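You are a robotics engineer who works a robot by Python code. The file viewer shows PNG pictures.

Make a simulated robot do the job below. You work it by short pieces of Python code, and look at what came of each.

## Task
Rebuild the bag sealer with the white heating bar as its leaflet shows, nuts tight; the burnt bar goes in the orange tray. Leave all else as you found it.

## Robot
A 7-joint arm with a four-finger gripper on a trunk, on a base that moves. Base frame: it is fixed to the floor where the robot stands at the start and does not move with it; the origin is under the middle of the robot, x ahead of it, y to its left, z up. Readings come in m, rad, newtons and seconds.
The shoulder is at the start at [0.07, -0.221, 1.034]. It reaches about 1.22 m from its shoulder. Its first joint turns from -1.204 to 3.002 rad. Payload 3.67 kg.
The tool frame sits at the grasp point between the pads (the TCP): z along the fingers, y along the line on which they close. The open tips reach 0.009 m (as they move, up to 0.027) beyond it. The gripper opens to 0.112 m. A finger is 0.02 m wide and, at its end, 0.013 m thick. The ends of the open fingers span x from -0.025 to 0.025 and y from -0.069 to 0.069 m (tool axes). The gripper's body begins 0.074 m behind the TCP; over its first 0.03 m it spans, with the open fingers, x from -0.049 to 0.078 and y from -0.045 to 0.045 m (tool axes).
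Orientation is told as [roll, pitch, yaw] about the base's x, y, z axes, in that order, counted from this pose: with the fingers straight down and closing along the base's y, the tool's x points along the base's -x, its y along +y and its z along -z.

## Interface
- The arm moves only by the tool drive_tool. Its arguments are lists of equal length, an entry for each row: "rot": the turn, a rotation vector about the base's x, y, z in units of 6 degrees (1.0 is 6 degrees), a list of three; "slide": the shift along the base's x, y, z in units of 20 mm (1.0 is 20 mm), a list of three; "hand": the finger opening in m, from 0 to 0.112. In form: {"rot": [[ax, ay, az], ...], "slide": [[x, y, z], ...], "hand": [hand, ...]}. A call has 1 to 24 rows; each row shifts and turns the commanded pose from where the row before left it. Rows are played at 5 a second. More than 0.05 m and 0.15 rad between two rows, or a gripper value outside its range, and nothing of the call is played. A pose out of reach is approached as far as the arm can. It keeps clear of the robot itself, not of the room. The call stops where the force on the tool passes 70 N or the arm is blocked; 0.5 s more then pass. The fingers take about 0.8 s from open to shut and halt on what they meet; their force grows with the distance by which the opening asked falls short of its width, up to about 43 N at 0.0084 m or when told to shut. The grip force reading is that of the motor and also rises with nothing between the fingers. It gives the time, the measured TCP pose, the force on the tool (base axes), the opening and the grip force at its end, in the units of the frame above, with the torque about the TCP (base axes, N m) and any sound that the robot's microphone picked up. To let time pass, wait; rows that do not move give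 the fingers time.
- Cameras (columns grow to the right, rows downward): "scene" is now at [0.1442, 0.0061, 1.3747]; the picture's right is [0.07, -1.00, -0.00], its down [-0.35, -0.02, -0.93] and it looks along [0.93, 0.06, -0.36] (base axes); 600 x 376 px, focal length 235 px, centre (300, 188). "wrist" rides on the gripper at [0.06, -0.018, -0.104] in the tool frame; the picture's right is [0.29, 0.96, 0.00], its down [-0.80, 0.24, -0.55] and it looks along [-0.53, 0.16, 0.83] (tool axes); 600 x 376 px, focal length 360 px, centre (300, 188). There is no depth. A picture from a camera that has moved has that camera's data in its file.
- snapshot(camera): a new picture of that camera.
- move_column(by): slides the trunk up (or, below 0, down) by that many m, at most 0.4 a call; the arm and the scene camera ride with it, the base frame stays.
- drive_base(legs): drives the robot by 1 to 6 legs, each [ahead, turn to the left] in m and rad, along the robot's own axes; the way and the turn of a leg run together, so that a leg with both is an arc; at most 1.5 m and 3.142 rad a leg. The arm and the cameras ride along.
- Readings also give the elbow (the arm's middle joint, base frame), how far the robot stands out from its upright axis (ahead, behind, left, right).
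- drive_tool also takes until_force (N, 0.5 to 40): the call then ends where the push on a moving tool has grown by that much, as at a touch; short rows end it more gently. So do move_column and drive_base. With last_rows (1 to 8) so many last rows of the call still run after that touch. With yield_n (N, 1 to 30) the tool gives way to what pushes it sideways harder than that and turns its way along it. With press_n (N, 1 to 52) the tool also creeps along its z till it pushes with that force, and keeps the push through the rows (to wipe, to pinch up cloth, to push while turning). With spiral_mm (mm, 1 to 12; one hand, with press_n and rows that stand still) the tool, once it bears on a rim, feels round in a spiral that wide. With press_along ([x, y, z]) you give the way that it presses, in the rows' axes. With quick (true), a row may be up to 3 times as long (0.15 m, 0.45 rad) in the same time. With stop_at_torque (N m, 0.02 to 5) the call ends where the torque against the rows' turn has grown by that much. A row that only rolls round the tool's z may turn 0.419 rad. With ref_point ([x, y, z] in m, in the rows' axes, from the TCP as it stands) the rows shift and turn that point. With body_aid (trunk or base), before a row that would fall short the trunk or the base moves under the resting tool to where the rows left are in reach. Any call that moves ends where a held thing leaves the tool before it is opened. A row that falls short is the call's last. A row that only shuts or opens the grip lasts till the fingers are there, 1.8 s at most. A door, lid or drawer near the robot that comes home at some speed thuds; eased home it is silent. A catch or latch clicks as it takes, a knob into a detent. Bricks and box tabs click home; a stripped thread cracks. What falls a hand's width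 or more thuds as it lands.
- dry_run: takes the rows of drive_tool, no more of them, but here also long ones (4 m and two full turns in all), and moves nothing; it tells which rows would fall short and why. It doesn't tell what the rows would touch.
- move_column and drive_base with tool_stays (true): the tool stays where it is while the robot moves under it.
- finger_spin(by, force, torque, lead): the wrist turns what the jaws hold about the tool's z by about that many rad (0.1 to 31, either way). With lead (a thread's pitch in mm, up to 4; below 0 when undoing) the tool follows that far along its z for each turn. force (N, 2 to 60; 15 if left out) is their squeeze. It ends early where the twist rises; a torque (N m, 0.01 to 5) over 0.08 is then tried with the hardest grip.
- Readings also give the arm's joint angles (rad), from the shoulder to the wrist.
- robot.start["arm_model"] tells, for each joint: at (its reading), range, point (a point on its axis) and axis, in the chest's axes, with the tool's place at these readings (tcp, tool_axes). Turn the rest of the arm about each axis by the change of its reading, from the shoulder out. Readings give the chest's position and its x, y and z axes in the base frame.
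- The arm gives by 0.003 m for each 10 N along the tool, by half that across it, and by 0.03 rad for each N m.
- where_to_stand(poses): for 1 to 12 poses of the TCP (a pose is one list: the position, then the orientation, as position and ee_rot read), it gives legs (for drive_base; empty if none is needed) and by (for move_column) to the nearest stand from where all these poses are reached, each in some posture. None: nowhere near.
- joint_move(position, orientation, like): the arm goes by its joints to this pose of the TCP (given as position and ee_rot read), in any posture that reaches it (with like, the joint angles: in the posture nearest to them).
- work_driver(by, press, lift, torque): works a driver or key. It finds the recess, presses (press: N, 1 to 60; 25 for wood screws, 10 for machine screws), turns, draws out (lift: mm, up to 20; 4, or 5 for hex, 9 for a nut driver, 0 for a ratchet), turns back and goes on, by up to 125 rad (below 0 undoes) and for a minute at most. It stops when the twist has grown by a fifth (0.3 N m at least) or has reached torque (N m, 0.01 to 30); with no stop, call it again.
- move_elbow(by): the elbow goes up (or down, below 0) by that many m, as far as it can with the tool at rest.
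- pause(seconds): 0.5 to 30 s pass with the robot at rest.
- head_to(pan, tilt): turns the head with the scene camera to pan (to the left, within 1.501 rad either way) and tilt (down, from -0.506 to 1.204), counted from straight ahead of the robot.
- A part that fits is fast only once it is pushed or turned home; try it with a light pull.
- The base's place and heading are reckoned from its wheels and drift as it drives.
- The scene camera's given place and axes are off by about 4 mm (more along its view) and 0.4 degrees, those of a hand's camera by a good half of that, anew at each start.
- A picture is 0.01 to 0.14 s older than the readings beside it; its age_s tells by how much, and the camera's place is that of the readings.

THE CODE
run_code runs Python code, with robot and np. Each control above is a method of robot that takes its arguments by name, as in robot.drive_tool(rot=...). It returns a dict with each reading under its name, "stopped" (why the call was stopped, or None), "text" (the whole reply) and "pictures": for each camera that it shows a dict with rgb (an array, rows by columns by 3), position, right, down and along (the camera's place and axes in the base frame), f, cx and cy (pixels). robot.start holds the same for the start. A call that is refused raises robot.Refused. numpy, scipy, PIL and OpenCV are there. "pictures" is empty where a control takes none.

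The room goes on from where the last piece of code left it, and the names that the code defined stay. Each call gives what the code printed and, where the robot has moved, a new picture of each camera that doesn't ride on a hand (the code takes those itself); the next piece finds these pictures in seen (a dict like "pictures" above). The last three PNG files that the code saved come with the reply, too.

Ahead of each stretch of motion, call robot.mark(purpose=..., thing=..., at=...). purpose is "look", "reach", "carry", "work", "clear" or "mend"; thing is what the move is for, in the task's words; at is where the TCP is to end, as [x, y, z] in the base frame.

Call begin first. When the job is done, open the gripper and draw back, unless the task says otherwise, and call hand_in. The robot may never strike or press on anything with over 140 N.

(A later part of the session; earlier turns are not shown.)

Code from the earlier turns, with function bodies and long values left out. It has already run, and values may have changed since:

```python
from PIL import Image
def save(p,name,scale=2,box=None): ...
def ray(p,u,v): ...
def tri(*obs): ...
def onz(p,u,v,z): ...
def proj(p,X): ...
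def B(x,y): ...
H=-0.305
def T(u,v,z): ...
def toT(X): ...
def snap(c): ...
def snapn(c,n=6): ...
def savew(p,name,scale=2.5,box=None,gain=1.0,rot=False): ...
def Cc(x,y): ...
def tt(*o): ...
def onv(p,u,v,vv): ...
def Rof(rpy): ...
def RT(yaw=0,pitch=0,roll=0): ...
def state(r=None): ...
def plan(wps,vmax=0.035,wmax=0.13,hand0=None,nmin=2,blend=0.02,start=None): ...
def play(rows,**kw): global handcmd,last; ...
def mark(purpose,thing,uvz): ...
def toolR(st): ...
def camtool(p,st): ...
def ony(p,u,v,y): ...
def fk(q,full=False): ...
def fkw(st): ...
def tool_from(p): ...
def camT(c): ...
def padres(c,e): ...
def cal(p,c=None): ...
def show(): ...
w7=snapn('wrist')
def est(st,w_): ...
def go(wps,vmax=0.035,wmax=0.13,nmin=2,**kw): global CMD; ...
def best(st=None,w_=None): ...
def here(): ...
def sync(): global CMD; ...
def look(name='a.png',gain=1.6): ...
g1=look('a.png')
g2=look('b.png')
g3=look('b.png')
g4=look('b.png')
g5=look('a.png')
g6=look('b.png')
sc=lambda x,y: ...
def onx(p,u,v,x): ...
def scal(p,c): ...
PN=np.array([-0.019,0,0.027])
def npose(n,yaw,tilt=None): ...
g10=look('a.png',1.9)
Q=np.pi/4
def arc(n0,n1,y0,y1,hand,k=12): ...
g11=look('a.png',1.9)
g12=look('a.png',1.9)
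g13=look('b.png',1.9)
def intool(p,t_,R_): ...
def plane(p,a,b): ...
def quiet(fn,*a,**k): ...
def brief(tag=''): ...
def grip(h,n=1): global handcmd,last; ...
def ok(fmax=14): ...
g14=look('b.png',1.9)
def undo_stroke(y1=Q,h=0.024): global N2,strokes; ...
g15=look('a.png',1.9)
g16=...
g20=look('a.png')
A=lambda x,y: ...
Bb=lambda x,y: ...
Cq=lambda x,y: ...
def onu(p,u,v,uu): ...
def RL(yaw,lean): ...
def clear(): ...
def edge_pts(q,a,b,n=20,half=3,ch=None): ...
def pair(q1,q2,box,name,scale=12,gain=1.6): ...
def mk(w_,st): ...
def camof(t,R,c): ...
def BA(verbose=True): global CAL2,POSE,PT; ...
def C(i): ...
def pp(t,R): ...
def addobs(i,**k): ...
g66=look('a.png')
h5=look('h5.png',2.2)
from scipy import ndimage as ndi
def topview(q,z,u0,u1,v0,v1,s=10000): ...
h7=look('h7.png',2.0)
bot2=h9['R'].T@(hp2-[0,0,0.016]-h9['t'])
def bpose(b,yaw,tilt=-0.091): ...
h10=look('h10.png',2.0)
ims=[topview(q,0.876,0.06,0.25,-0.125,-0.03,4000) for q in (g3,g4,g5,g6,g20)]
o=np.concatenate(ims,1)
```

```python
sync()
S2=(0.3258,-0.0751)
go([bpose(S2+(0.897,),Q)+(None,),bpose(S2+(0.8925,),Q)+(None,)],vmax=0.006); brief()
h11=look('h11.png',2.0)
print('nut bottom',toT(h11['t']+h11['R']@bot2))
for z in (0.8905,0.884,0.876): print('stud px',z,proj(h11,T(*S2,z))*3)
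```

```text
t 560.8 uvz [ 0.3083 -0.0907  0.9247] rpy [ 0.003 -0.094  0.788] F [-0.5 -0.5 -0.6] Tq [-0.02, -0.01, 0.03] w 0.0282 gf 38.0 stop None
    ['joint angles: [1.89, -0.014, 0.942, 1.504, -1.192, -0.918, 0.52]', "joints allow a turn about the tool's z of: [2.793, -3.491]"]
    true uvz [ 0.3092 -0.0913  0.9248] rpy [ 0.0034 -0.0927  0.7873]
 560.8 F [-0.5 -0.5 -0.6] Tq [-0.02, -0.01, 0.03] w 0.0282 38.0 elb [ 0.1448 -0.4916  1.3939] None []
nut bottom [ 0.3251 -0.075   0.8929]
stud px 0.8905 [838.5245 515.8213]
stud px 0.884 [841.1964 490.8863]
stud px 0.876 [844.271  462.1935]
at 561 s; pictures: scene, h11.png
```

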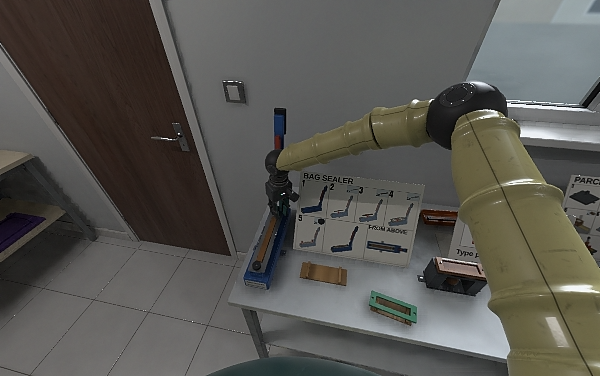

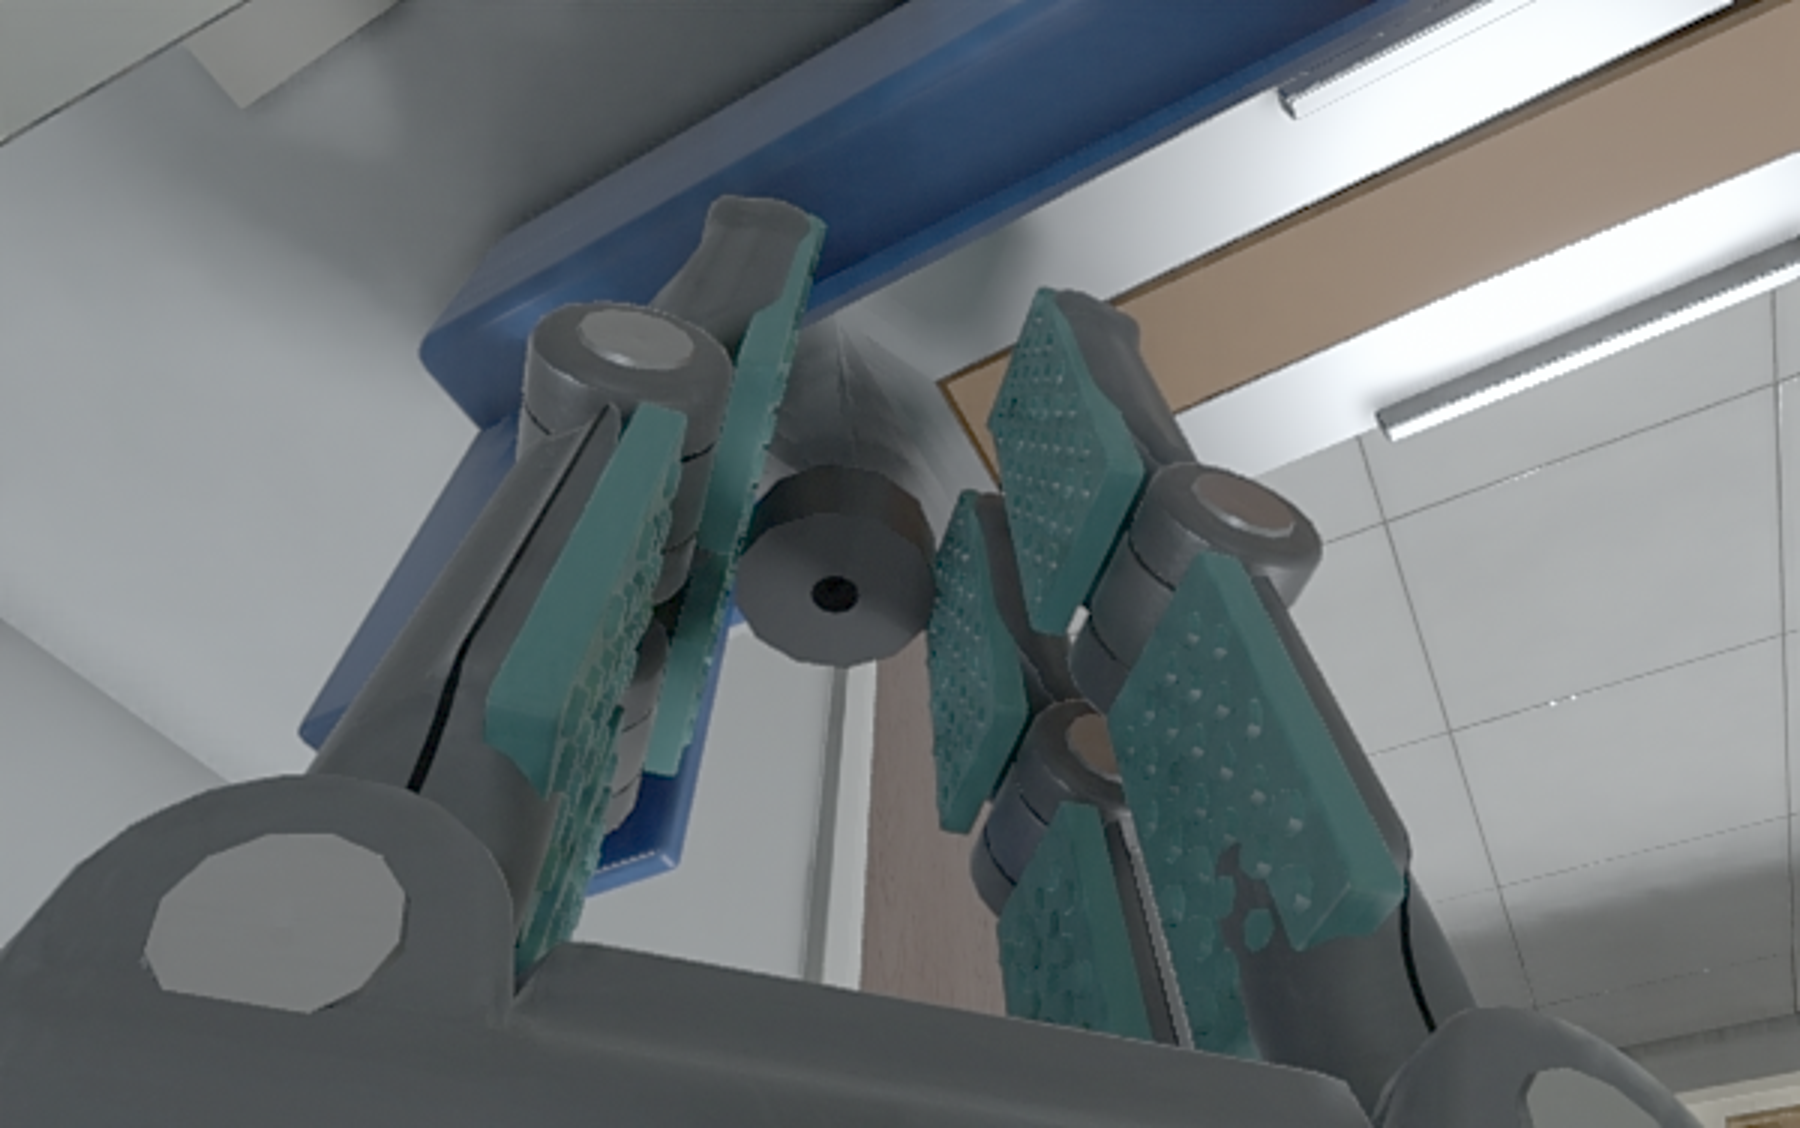

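```python
go([bpose((0.3260,-0.0751,0.8805),Q)+(None,)],vmax=0.001,until_force=5); brief()
h12=look('h12.png',2.0)
print('nut bottom',toT(h12['t']+h12['R']@bot2))
```

```text
t 563.9 uvz [ 0.3094 -0.0916  0.9148] rpy [ 0.004 -0.094  0.789] F [-0.3  0.3  0.8] Tq [0.02, 0.02, 0.02] w 0.0282 gf 37.8 stop None
    ['joint angles: [1.881, -0.019, 0.932, 1.501, -1.197, -0.906, 0.522]', "joints allow a turn about the tool's z of: [2.793, -3.491]"]
    true uvz [ 0.3094 -0.0918  0.9148] rpy [ 0.0039 -0.0934  0.7881]
 563.9 F [-0.3  0.3  0.8] Tq [0.02, 0.02, 0.02] w 0.0282 37.8 elb [ 0.1438 -0.4896  1.3878] None []
nut bottom [ 0.3253 -0.0755  0.8829]
at 564 s; pictures: scene, h12.png
```

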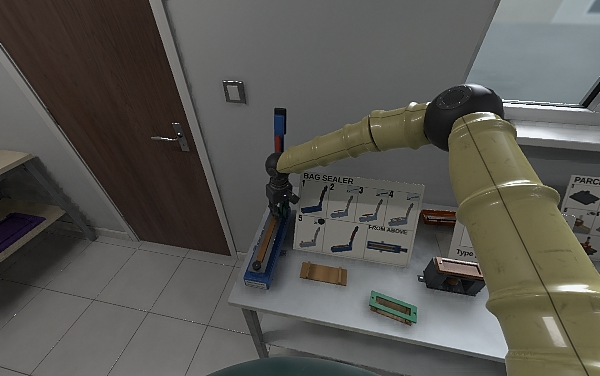

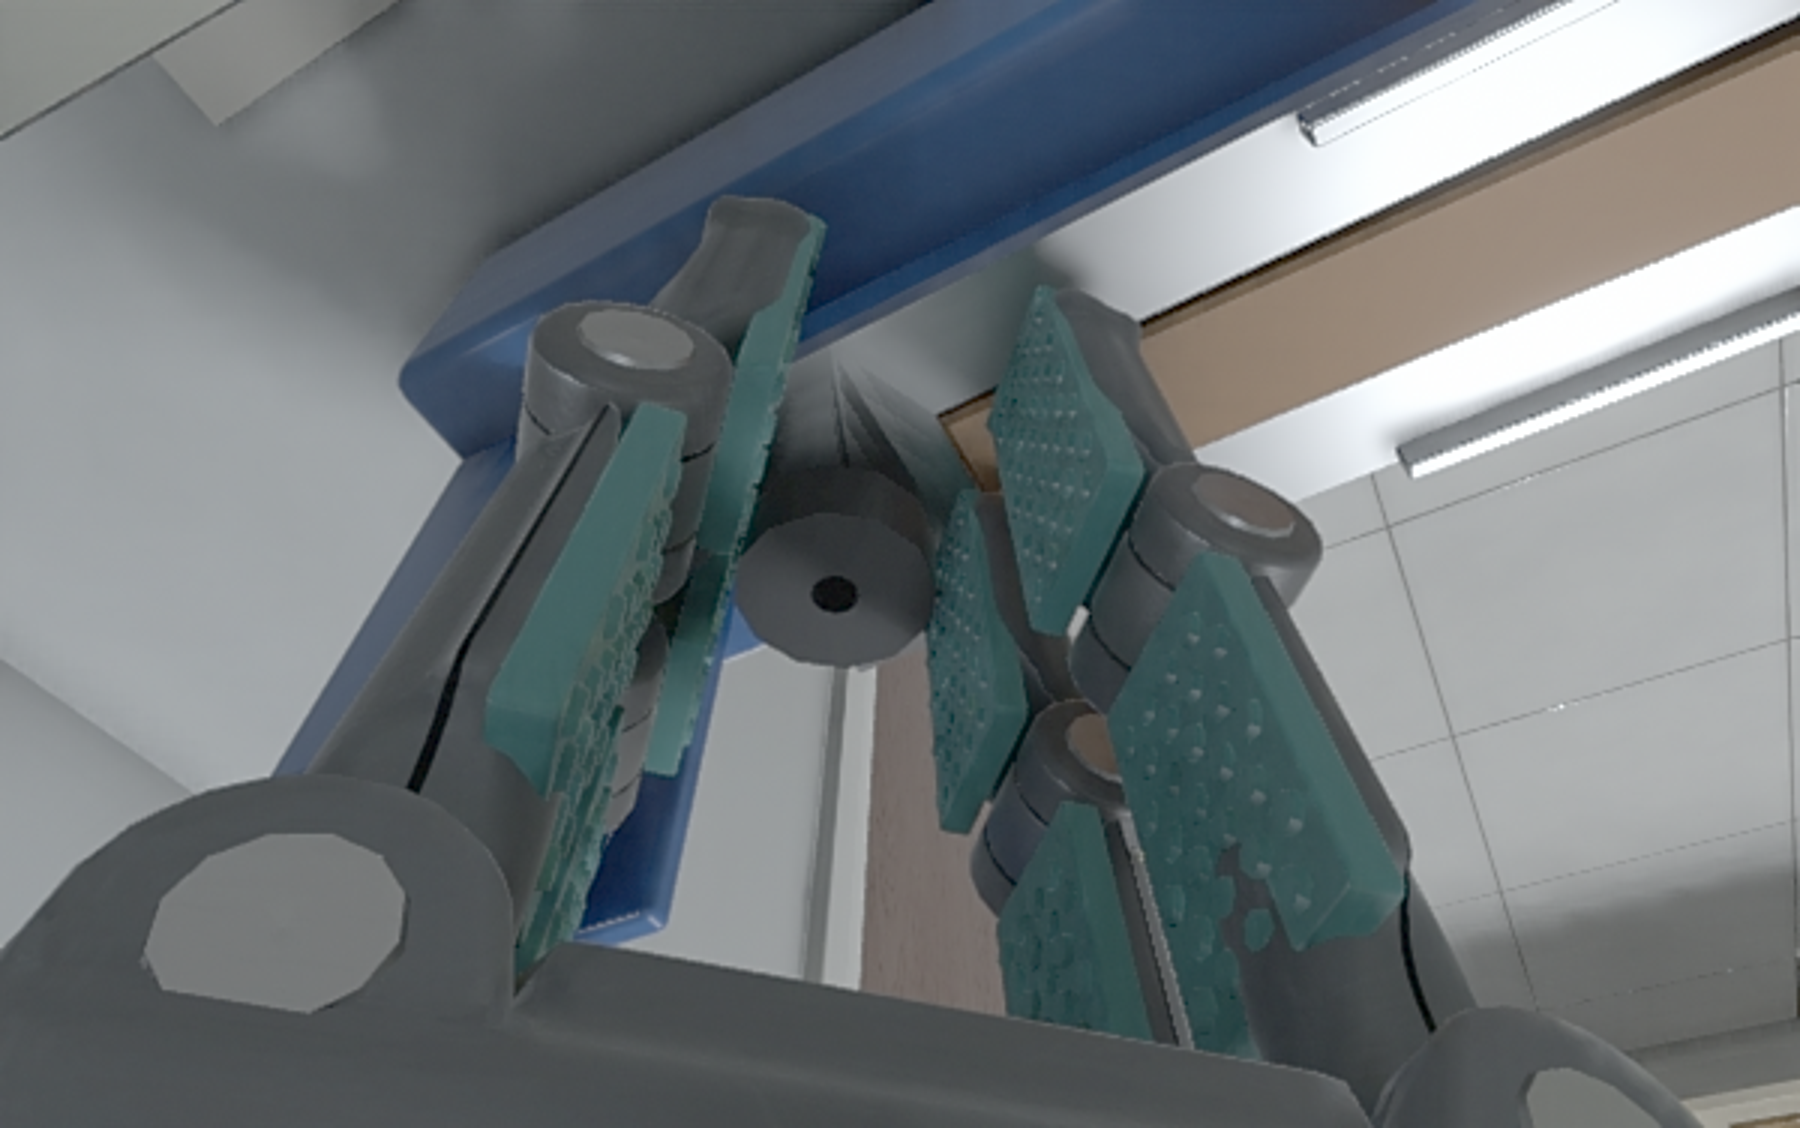

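```python
mark('work','rear knob nut',bpose(S2+(0.877,),-Q)[0])
last=robot.drive_tool(rot=[[0,0,0]]*5,slide=[[0,0,0]]*5,hand=[0.018]*5,press_n=4,press_along=[0,0,-1]); state(); show()
h13=look('h13.png',2.0)
print('nut bottom',toT(h13['t']+h13['R']@bot2))
```

```text
t 565.2 uvz [ 0.3087 -0.0901  0.9131] rpy [ 0.004 -0.096  0.789] F [-0.5  3.   5.2] Tq [0.03, -0.09, 0.0] w 0.0276 gf 36.9 stop None
    ['mean force: [-0.31, 1.03, 2.19]', 'joint angles: [1.88, -0.021, 0.929, 1.499, -1.199, -0.901, 0.522]', "joints allow a turn about the tool's z of: [2.793, -3.491]"]
    true uvz [ 0.3092 -0.0912  0.9136] rpy [ 0.003  -0.0957  0.7888]
nut bottom [ 0.3252 -0.0749  0.8817]
at 565 s; pictures: scene, h13.png
```

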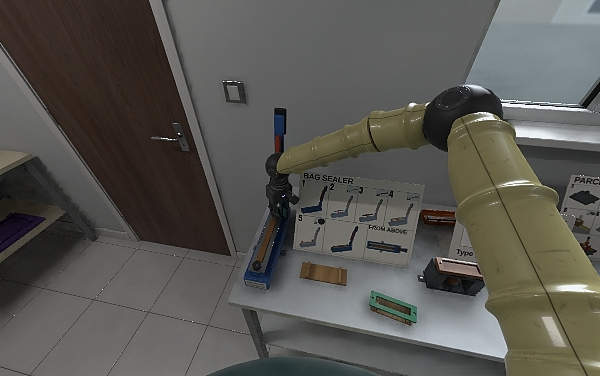

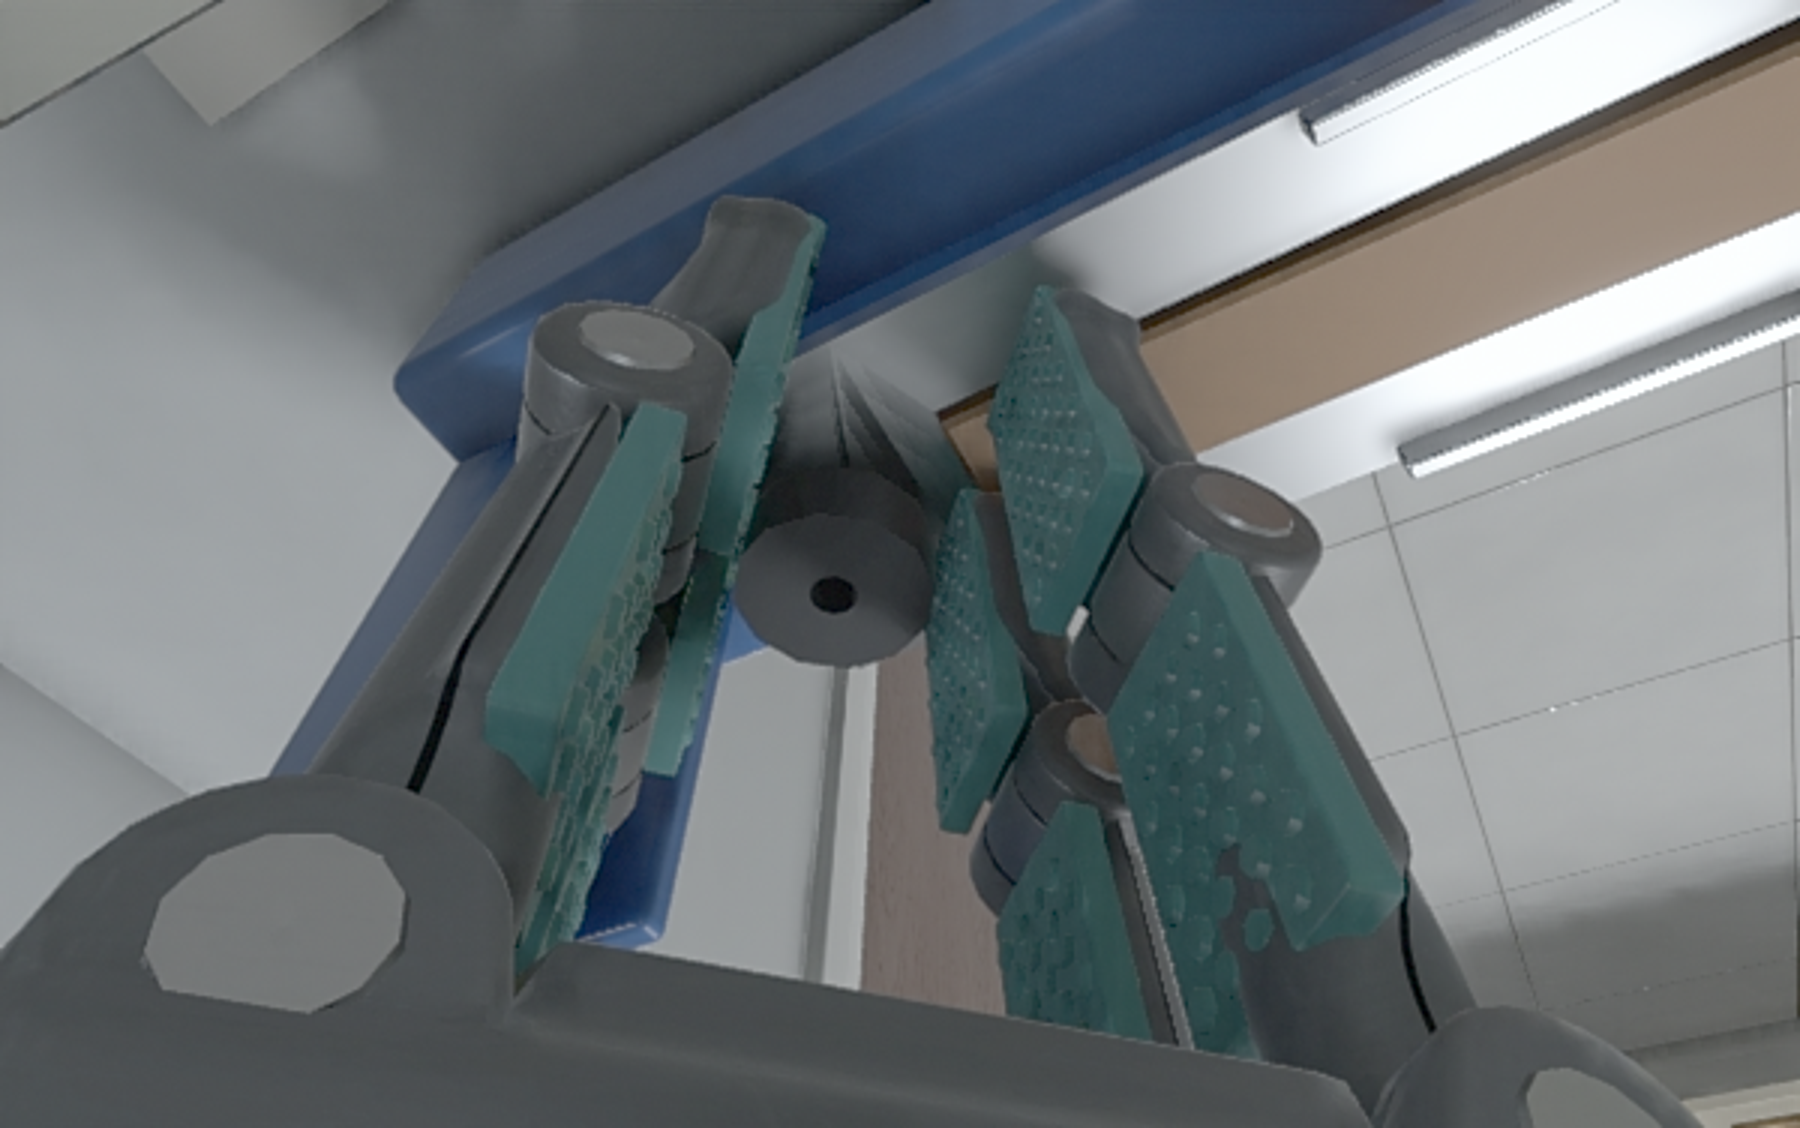

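```python
sync(); handcmd=0.018
b0=toT(h13['t']+h13['R']@bot2); print('tip',toT(h13['t']+h13['R']@PN))
S2=(0.3253,-0.0748)
wps=[bpose(S2+(b0[2]-0.00025*s,),Q-2*Q*s,-0.094)+(0.018,) for s in np.linspace(0,1,13)[1:]]
go(wps,wmax=0.14,press_n=4,press_along=[0,0,-1]); brief(); sync()
h14=look('h14.png',2.0)
print('nut bottom',toT(h14['t']+h14['R']@bot2))
```

```text
tip [ 0.3243 -0.0759  0.8885]
t 568.4 uvz [ 0.3092 -0.0591  0.9135] rpy [-0.002 -0.094 -0.793] F [-1.5 -0.6  3.2] Tq [-0.01, 0.03, 0.02] w 0.0276 gf 37.7 stop None
    ['joint angles: [2.035, -0.297, 0.667, 1.382, -0.789, -0.843, 1.936]', "joints allow a turn about the tool's z of: [0.524, -5.061]"]
    true uvz [ 0.3089 -0.0589  0.9133] rpy [-0.0019 -0.0931 -0.7927]
 568.4 F [-1.5 -0.6  3.2] Tq [-0.01, 0.03, 0.02] w 0.0276 37.7 elb [ 0.098  -0.3518  1.442 ] None []
nut bottom [ 0.3249 -0.0752  0.8814]
at 568 s; pictures: scene, h14.png
```

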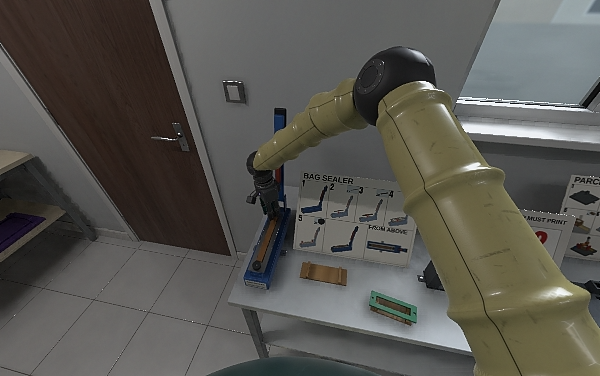

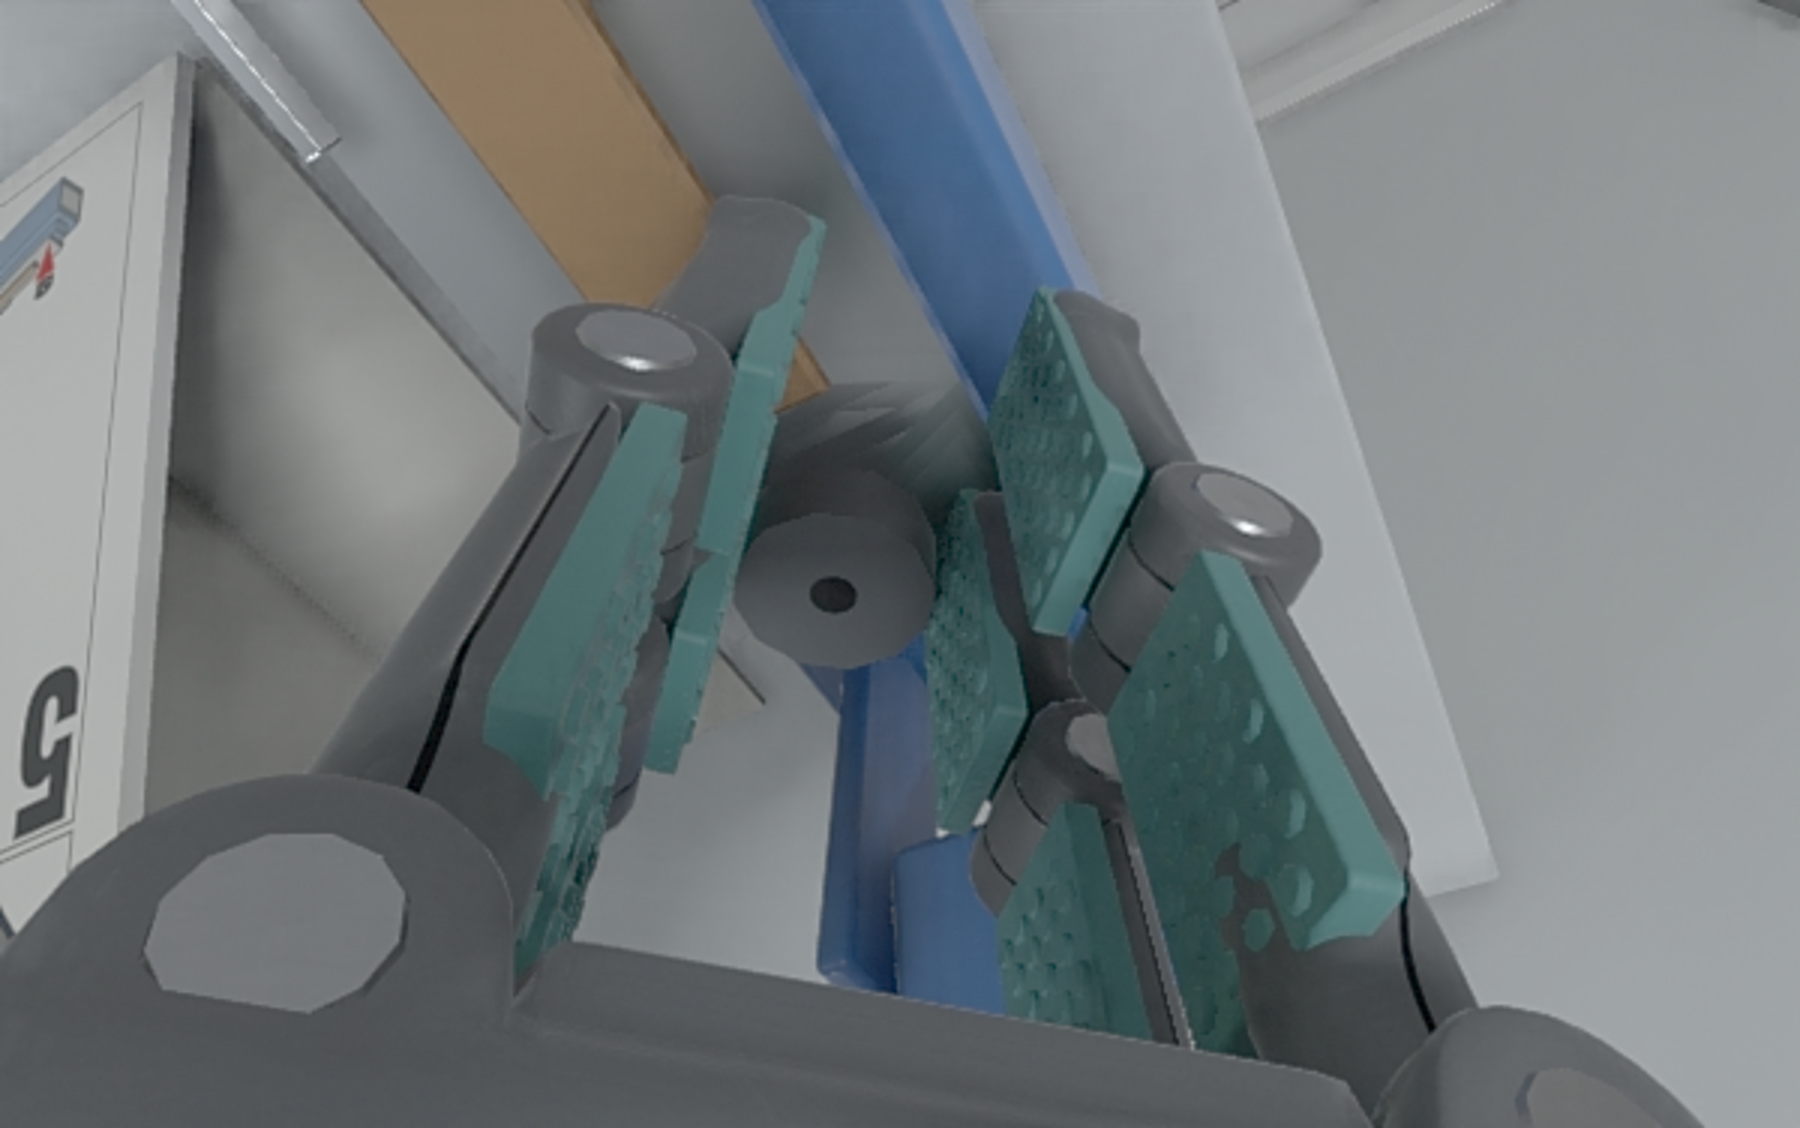

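```python
N2=np.array([0.3251,-0.0750,0.8900]); strokes2=1
n0=toT(h14['t']+h14['R']@PN)
pics=[]
for i in range(3):
    grip(0.035)
    quiet(go,arc(N2+[0,0,-0.001],N2,-Q,Q,0.035),wmax=0.14); brief('back')
    if not ok(): break
    pics.append(look(None))
    grip(0.024); brief('grip')
    n1=N2-[0,0,0.00025]
    quiet(go,arc(N2,n1,Q,-Q,0.024),wmax=0.14,press_n=2.5,press_along=[0,0,-1]); brief('turn'); sync()
    strokes2+=1; N2=n1
    h=look(None); pics.append(h); print('   tip',toT(h['t']+h['R']@PN))
    if not ok(): break
savew(pics[-2],'a.png',3,None,2.0); savew(pics[-1],'b.png',3,None,2.0)
```

```text
back 572.0 F [-0.1  0.8 -0.8] Tq [0.01, 0.01, -0.03] w 0.0344 0.0 elb [ 0.1412 -0.4809  1.3974] None []
grip 572.6 F [-0.6  0.9  0.1] Tq [0.02, -0.01, 0.02] w 0.0277 15.1 elb [ 0.1418 -0.4781  1.3974] None []
turn 575.8 F [-2.2 -3.9  3.9] Tq [-0.15, 0.07, -0.06] w 0.0277 14.1 elb [ 0.0871 -0.3411  1.454 ] None []
   tip [ 0.3251 -0.0756  0.8877]
back 580.1 F [-0.2  0.2  1. ] Tq [0.01, 0.04, 0.02] w 0.0347 0.1 elb [ 0.139  -0.4672  1.407 ] None []
grip 580.7 F [ 0.2 -0.9  0. ] Tq [0.02, 0.01, 0.01] w 0.0275 12.9 elb [ 0.139  -0.4672  1.407 ] None []
turn 583.9 F [ 1.5 -4.7  0.8] Tq [-0.12, -0.01, -0.01] w 0.0261 7.5 elb [ 0.0788 -0.3233  1.4597] None []
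   tip [ 0.3256 -0.0754  0.8884]
back 588.2 F [ 0.2 -0.8  0.2] Tq [0.02, 0.02, -0.03] w 0.0348 0.1 elb [ 0.1364 -0.463   1.405 ] None []
grip 588.8 F [ 2.9 -1.7  0.5] Tq [-0.05, -0.09, -0.05] w 0.0262 8.3 elb [ 0.138  -0.4628  1.4097] None []
turn 592.0 F [-0.  -3.9  3.2] Tq [-0.19, 0.05, -0.03] w 0.0262 8.0 elb [ 0.0776 -0.3235  1.4559] None []
   tip [ 0.325  -0.076   0.8886]
at 592 s; pictures: scene, a.png, b.png
```

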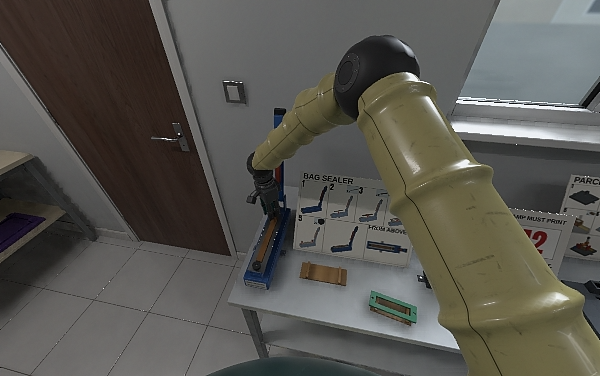

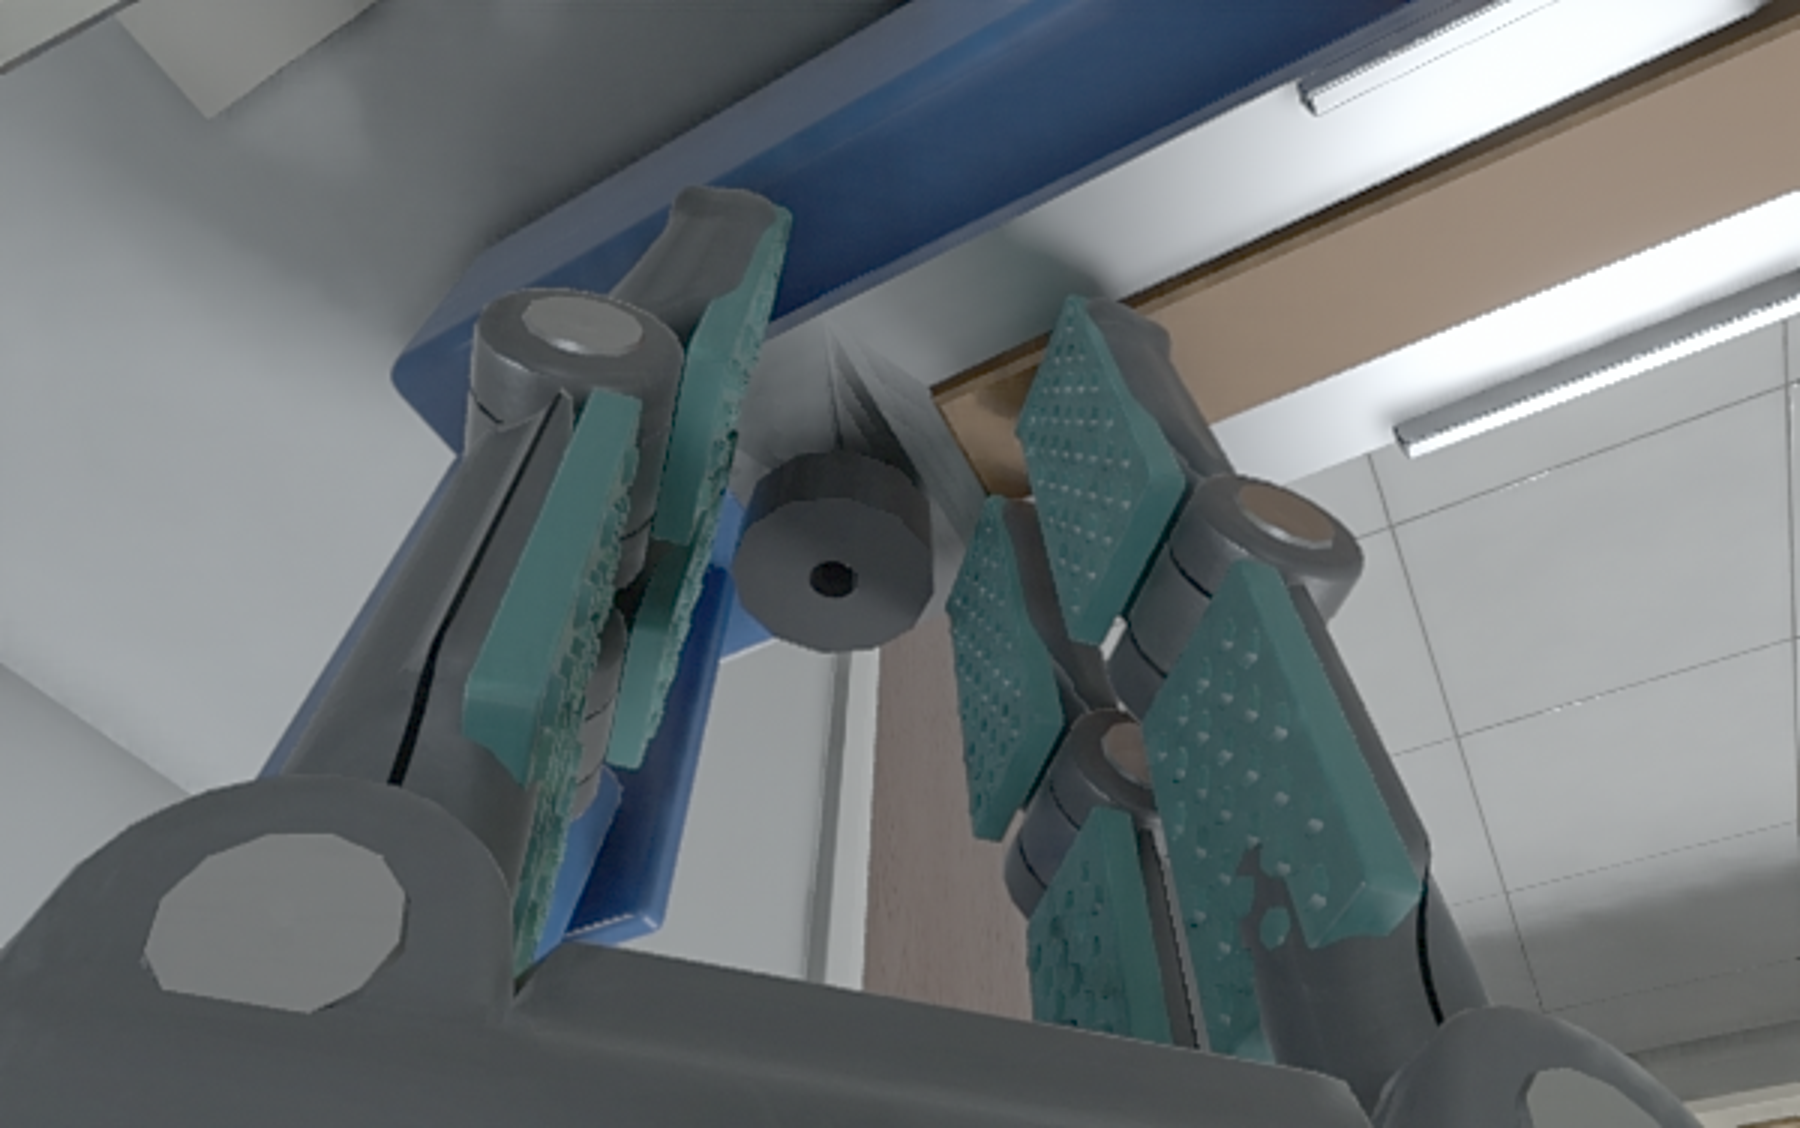

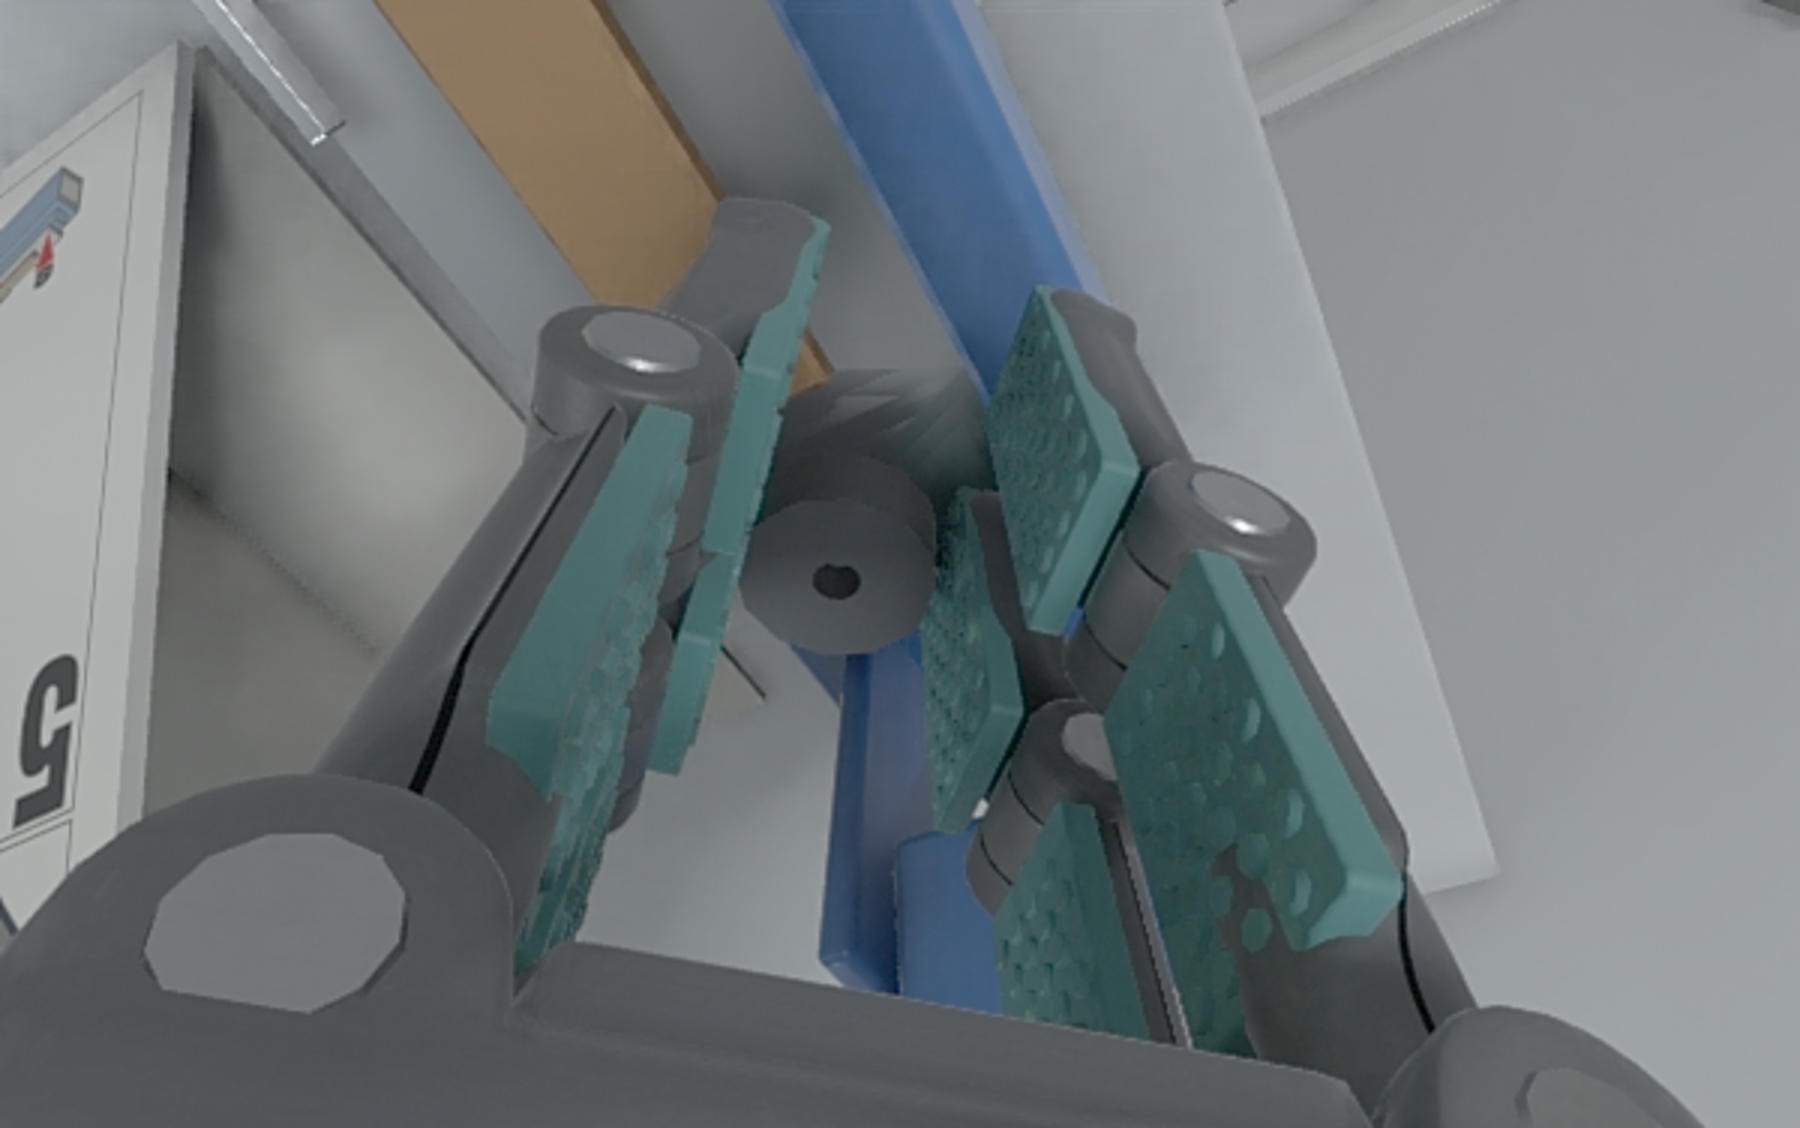

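```python
def holepx(q,guess=(278,193)):
    g=q['rgb'].astype(float).mean(2); x0,y0=int(guess[0]),int(guess[1])
    sub=g[y0-13:y0+14,x0-13:x0+14]; bg=np.median(np.r_[sub[0],sub[-1],sub[:,0],sub[:,-1]]); lo=np.percentile(sub,4)
    m=ndi.binary_fill_holes(sub<(bg+lo)/2); ys,xs=np.nonzero(m)
    return xs.mean()+x0-13+0.5, ys.max()+y0-13+1
def zon(q,px,ax=(0.3252,-0.0752)):
    o,d=ray(q,*px); a=T(*ax,0); s=((a-o)[:2]@d[:2])/(d[:2]@d[:2]); return (o+s*d)[2]
ims=[]
for q in [h13,h14]+pics+[g14,g12]:
    x,yb=holepx(q); print(np.round([x*3,yb*3],1), round(zon(q,(x,yb-6)),4), toT(q['t']))
    ims.append(np.array(Image.fromarray(np.clip(255*(q['rgb'][175:215,260:296]/255.)**0.5*1.5,0,255).astype(np.uint8)).resize((180,200),Image.BICUBIC)))
Image.fromarray(np.concatenate(ims,1)).save('c.png')
```

```text
[834. 612.] 0.8979 [ 0.3092 -0.0912  0.9136]
[833.9 612. ] 0.897 [ 0.3089 -0.0589  0.9133]
[842.2 603. ] 0.8973 [ 0.3107 -0.091   0.9139]
[836.9 603. ] 0.8966 [ 0.3099 -0.0603  0.9128]
[838.1 594. ] 0.8979 [ 0.3105 -0.0896  0.9151]
[837.4 600. ] 0.8969 [ 0.3102 -0.0602  0.9134]
[833.7 597. ] 0.8981 [ 0.3106 -0.0894  0.9144]
[836.7 600. ] 0.8971 [ 0.31   -0.0608  0.9138]
[838.4 594. ] 0.8941 [ 0.3095 -0.091   0.9133]
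[837.6 591. ] 0.893 [ 0.3096 -0.0602  0.9123]
at 592 s; pictures: c.png
```

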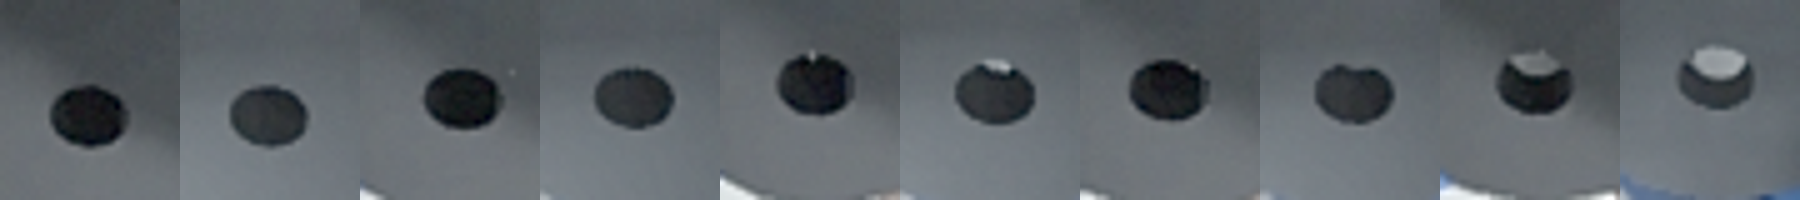

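```python
def tz():
    # twist about the stud's axis
    r=np.array(last['position'])-T(0.3252,-0.0752,0.89)
    return float(last['ft_torque'][2]+np.cross(r,np.array(last['force']))[2])
N2=np.array([0.3251,-0.0756,0.8890])
pics=[]
def stroke2(g=0.022,tq=0.3,wm=0.14):
    global N2,strokes2
    grip(0.035)
    y=here()['ee_rot'][2]-H
    quiet(go,arc(N2,N2,y,Q,0.035),wmax=0.14)
    if not ok(): brief('back'); return False
    grip(g); brief('grip')
    n1=N2-[0,0,0.00025]
    quiet(go,arc(N2,n1,Q,-Q,g),wmax=wm,stop_at_torque=tq); brief('turn')
    strokes2+=1; N2=np.r_[n1[:2],max(n1[2],0.8879)]
    h=look(None); pics.append(h); print('   ',strokes2,'tip',toT(h['t']+h['R']@PN),'twist',round(tz(),3),'yaw',round(last['ee_rot'][2]-H,3))
    return ok()
for i in range(7):
    if not stroke2(): break
def strip(qs,name='c.png'):
    Image.fromarray(np.concatenate([np.array(Image.fromarray(np.clip(255*(q['rgb'][172:212,260:296]/255.)**0.5*1.5,0,255).astype(np.uint8)).resize((180,200),Image.BICUBIC)) for q in qs],1)).save(name)
strip(pics+[g14,g12]); savew(pics[-1],'b.png',3,None,2.0)
```

```text
grip 596.9 F [ 1.6 -4.4  1.3] Tq [0.03, 0.06, -0.03] w 0.026 15.3 elb [ 0.1396 -0.4692  1.4105] None []
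turn 599.3 F [ 1.7 -1.9  2.4] Tq [0.05, -0.15, -0.05] w 0.026 16.1 elb [ 0.1079 -0.3837  1.4495] stopped in row 10: the torque grew by the amount asked; the commanded pose is now the measured one []
    5 tip [ 0.3255 -0.0758  0.8874] twist -0.016 yaw -0.16
at 599 s; pictures: scene, c.png, b.png
```

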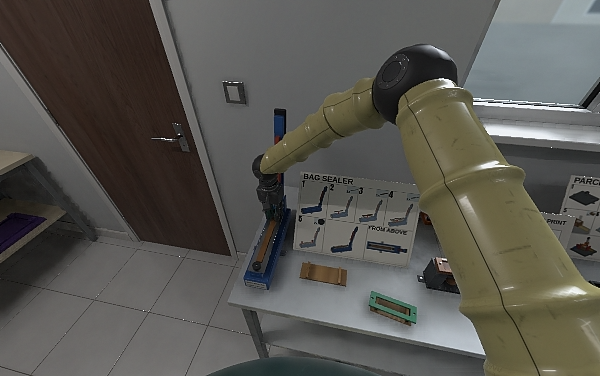

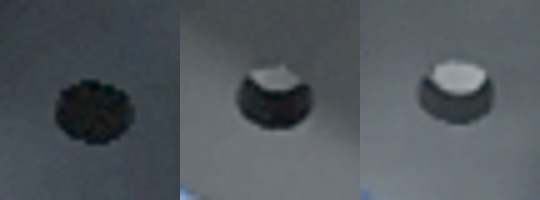

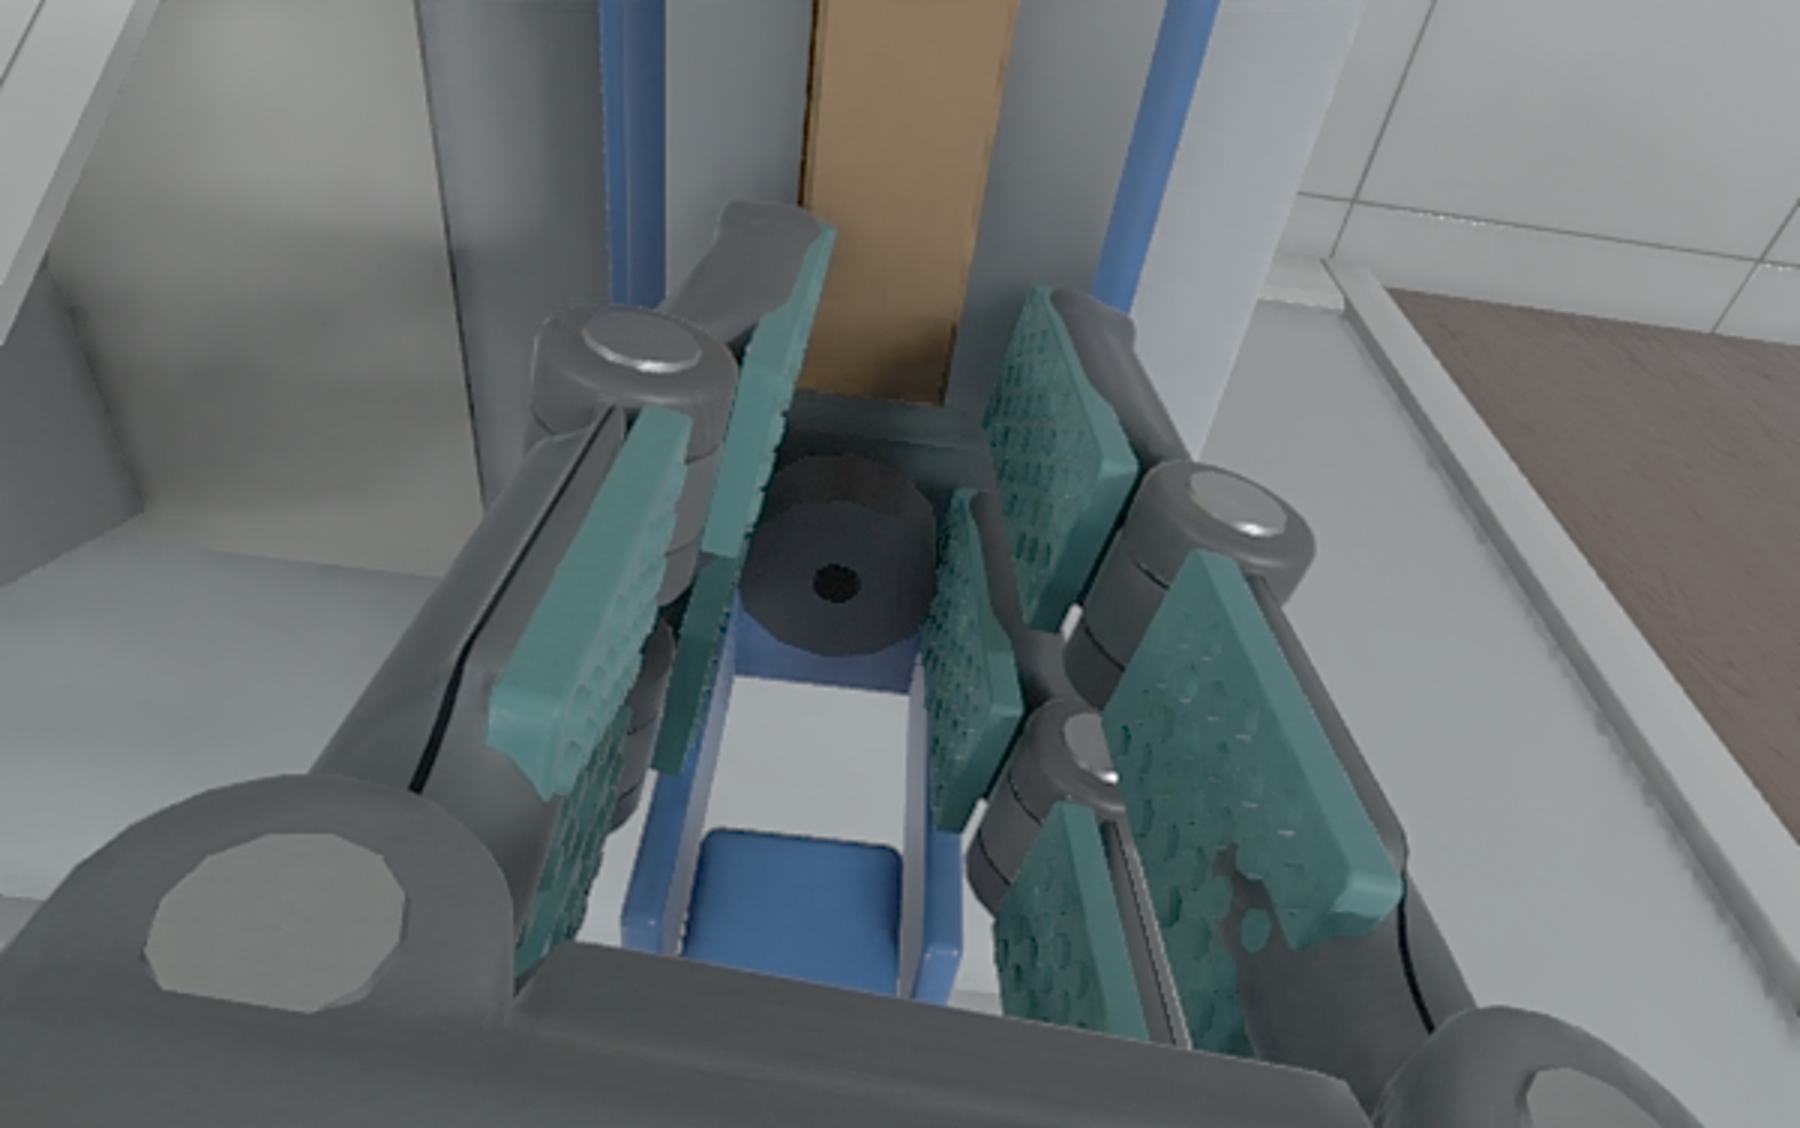

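```python
n=np.array([0.3255,-0.0759,0.8880]); y=here()['ee_rot'][2]-H
quiet(go,arc(n,n,y,-Q,0.022,6),wmax=0.08,stop_at_torque=0.4); brief('turn'); print('twist',tz())
h=look('b.png',2.0); pics=[h]; print('tip',toT(h['t']+h['R']@PN))
x,yb=holepx(h); print(zon(h,(x,yb-6)))
strip(pics+[g14,g12])
```

```text
turn 602.0 F [-2.1  0.1 -1.4] Tq [0.06, 0.24, -0.01] w 0.026 15.7 elb [ 0.1062 -0.3685  1.4355] None []
twist 0.020252975282787966
tip [ 0.3255 -0.0754  0.8876]
0.8967745265245108
at 602 s; pictures: scene, b.png, c.png
```

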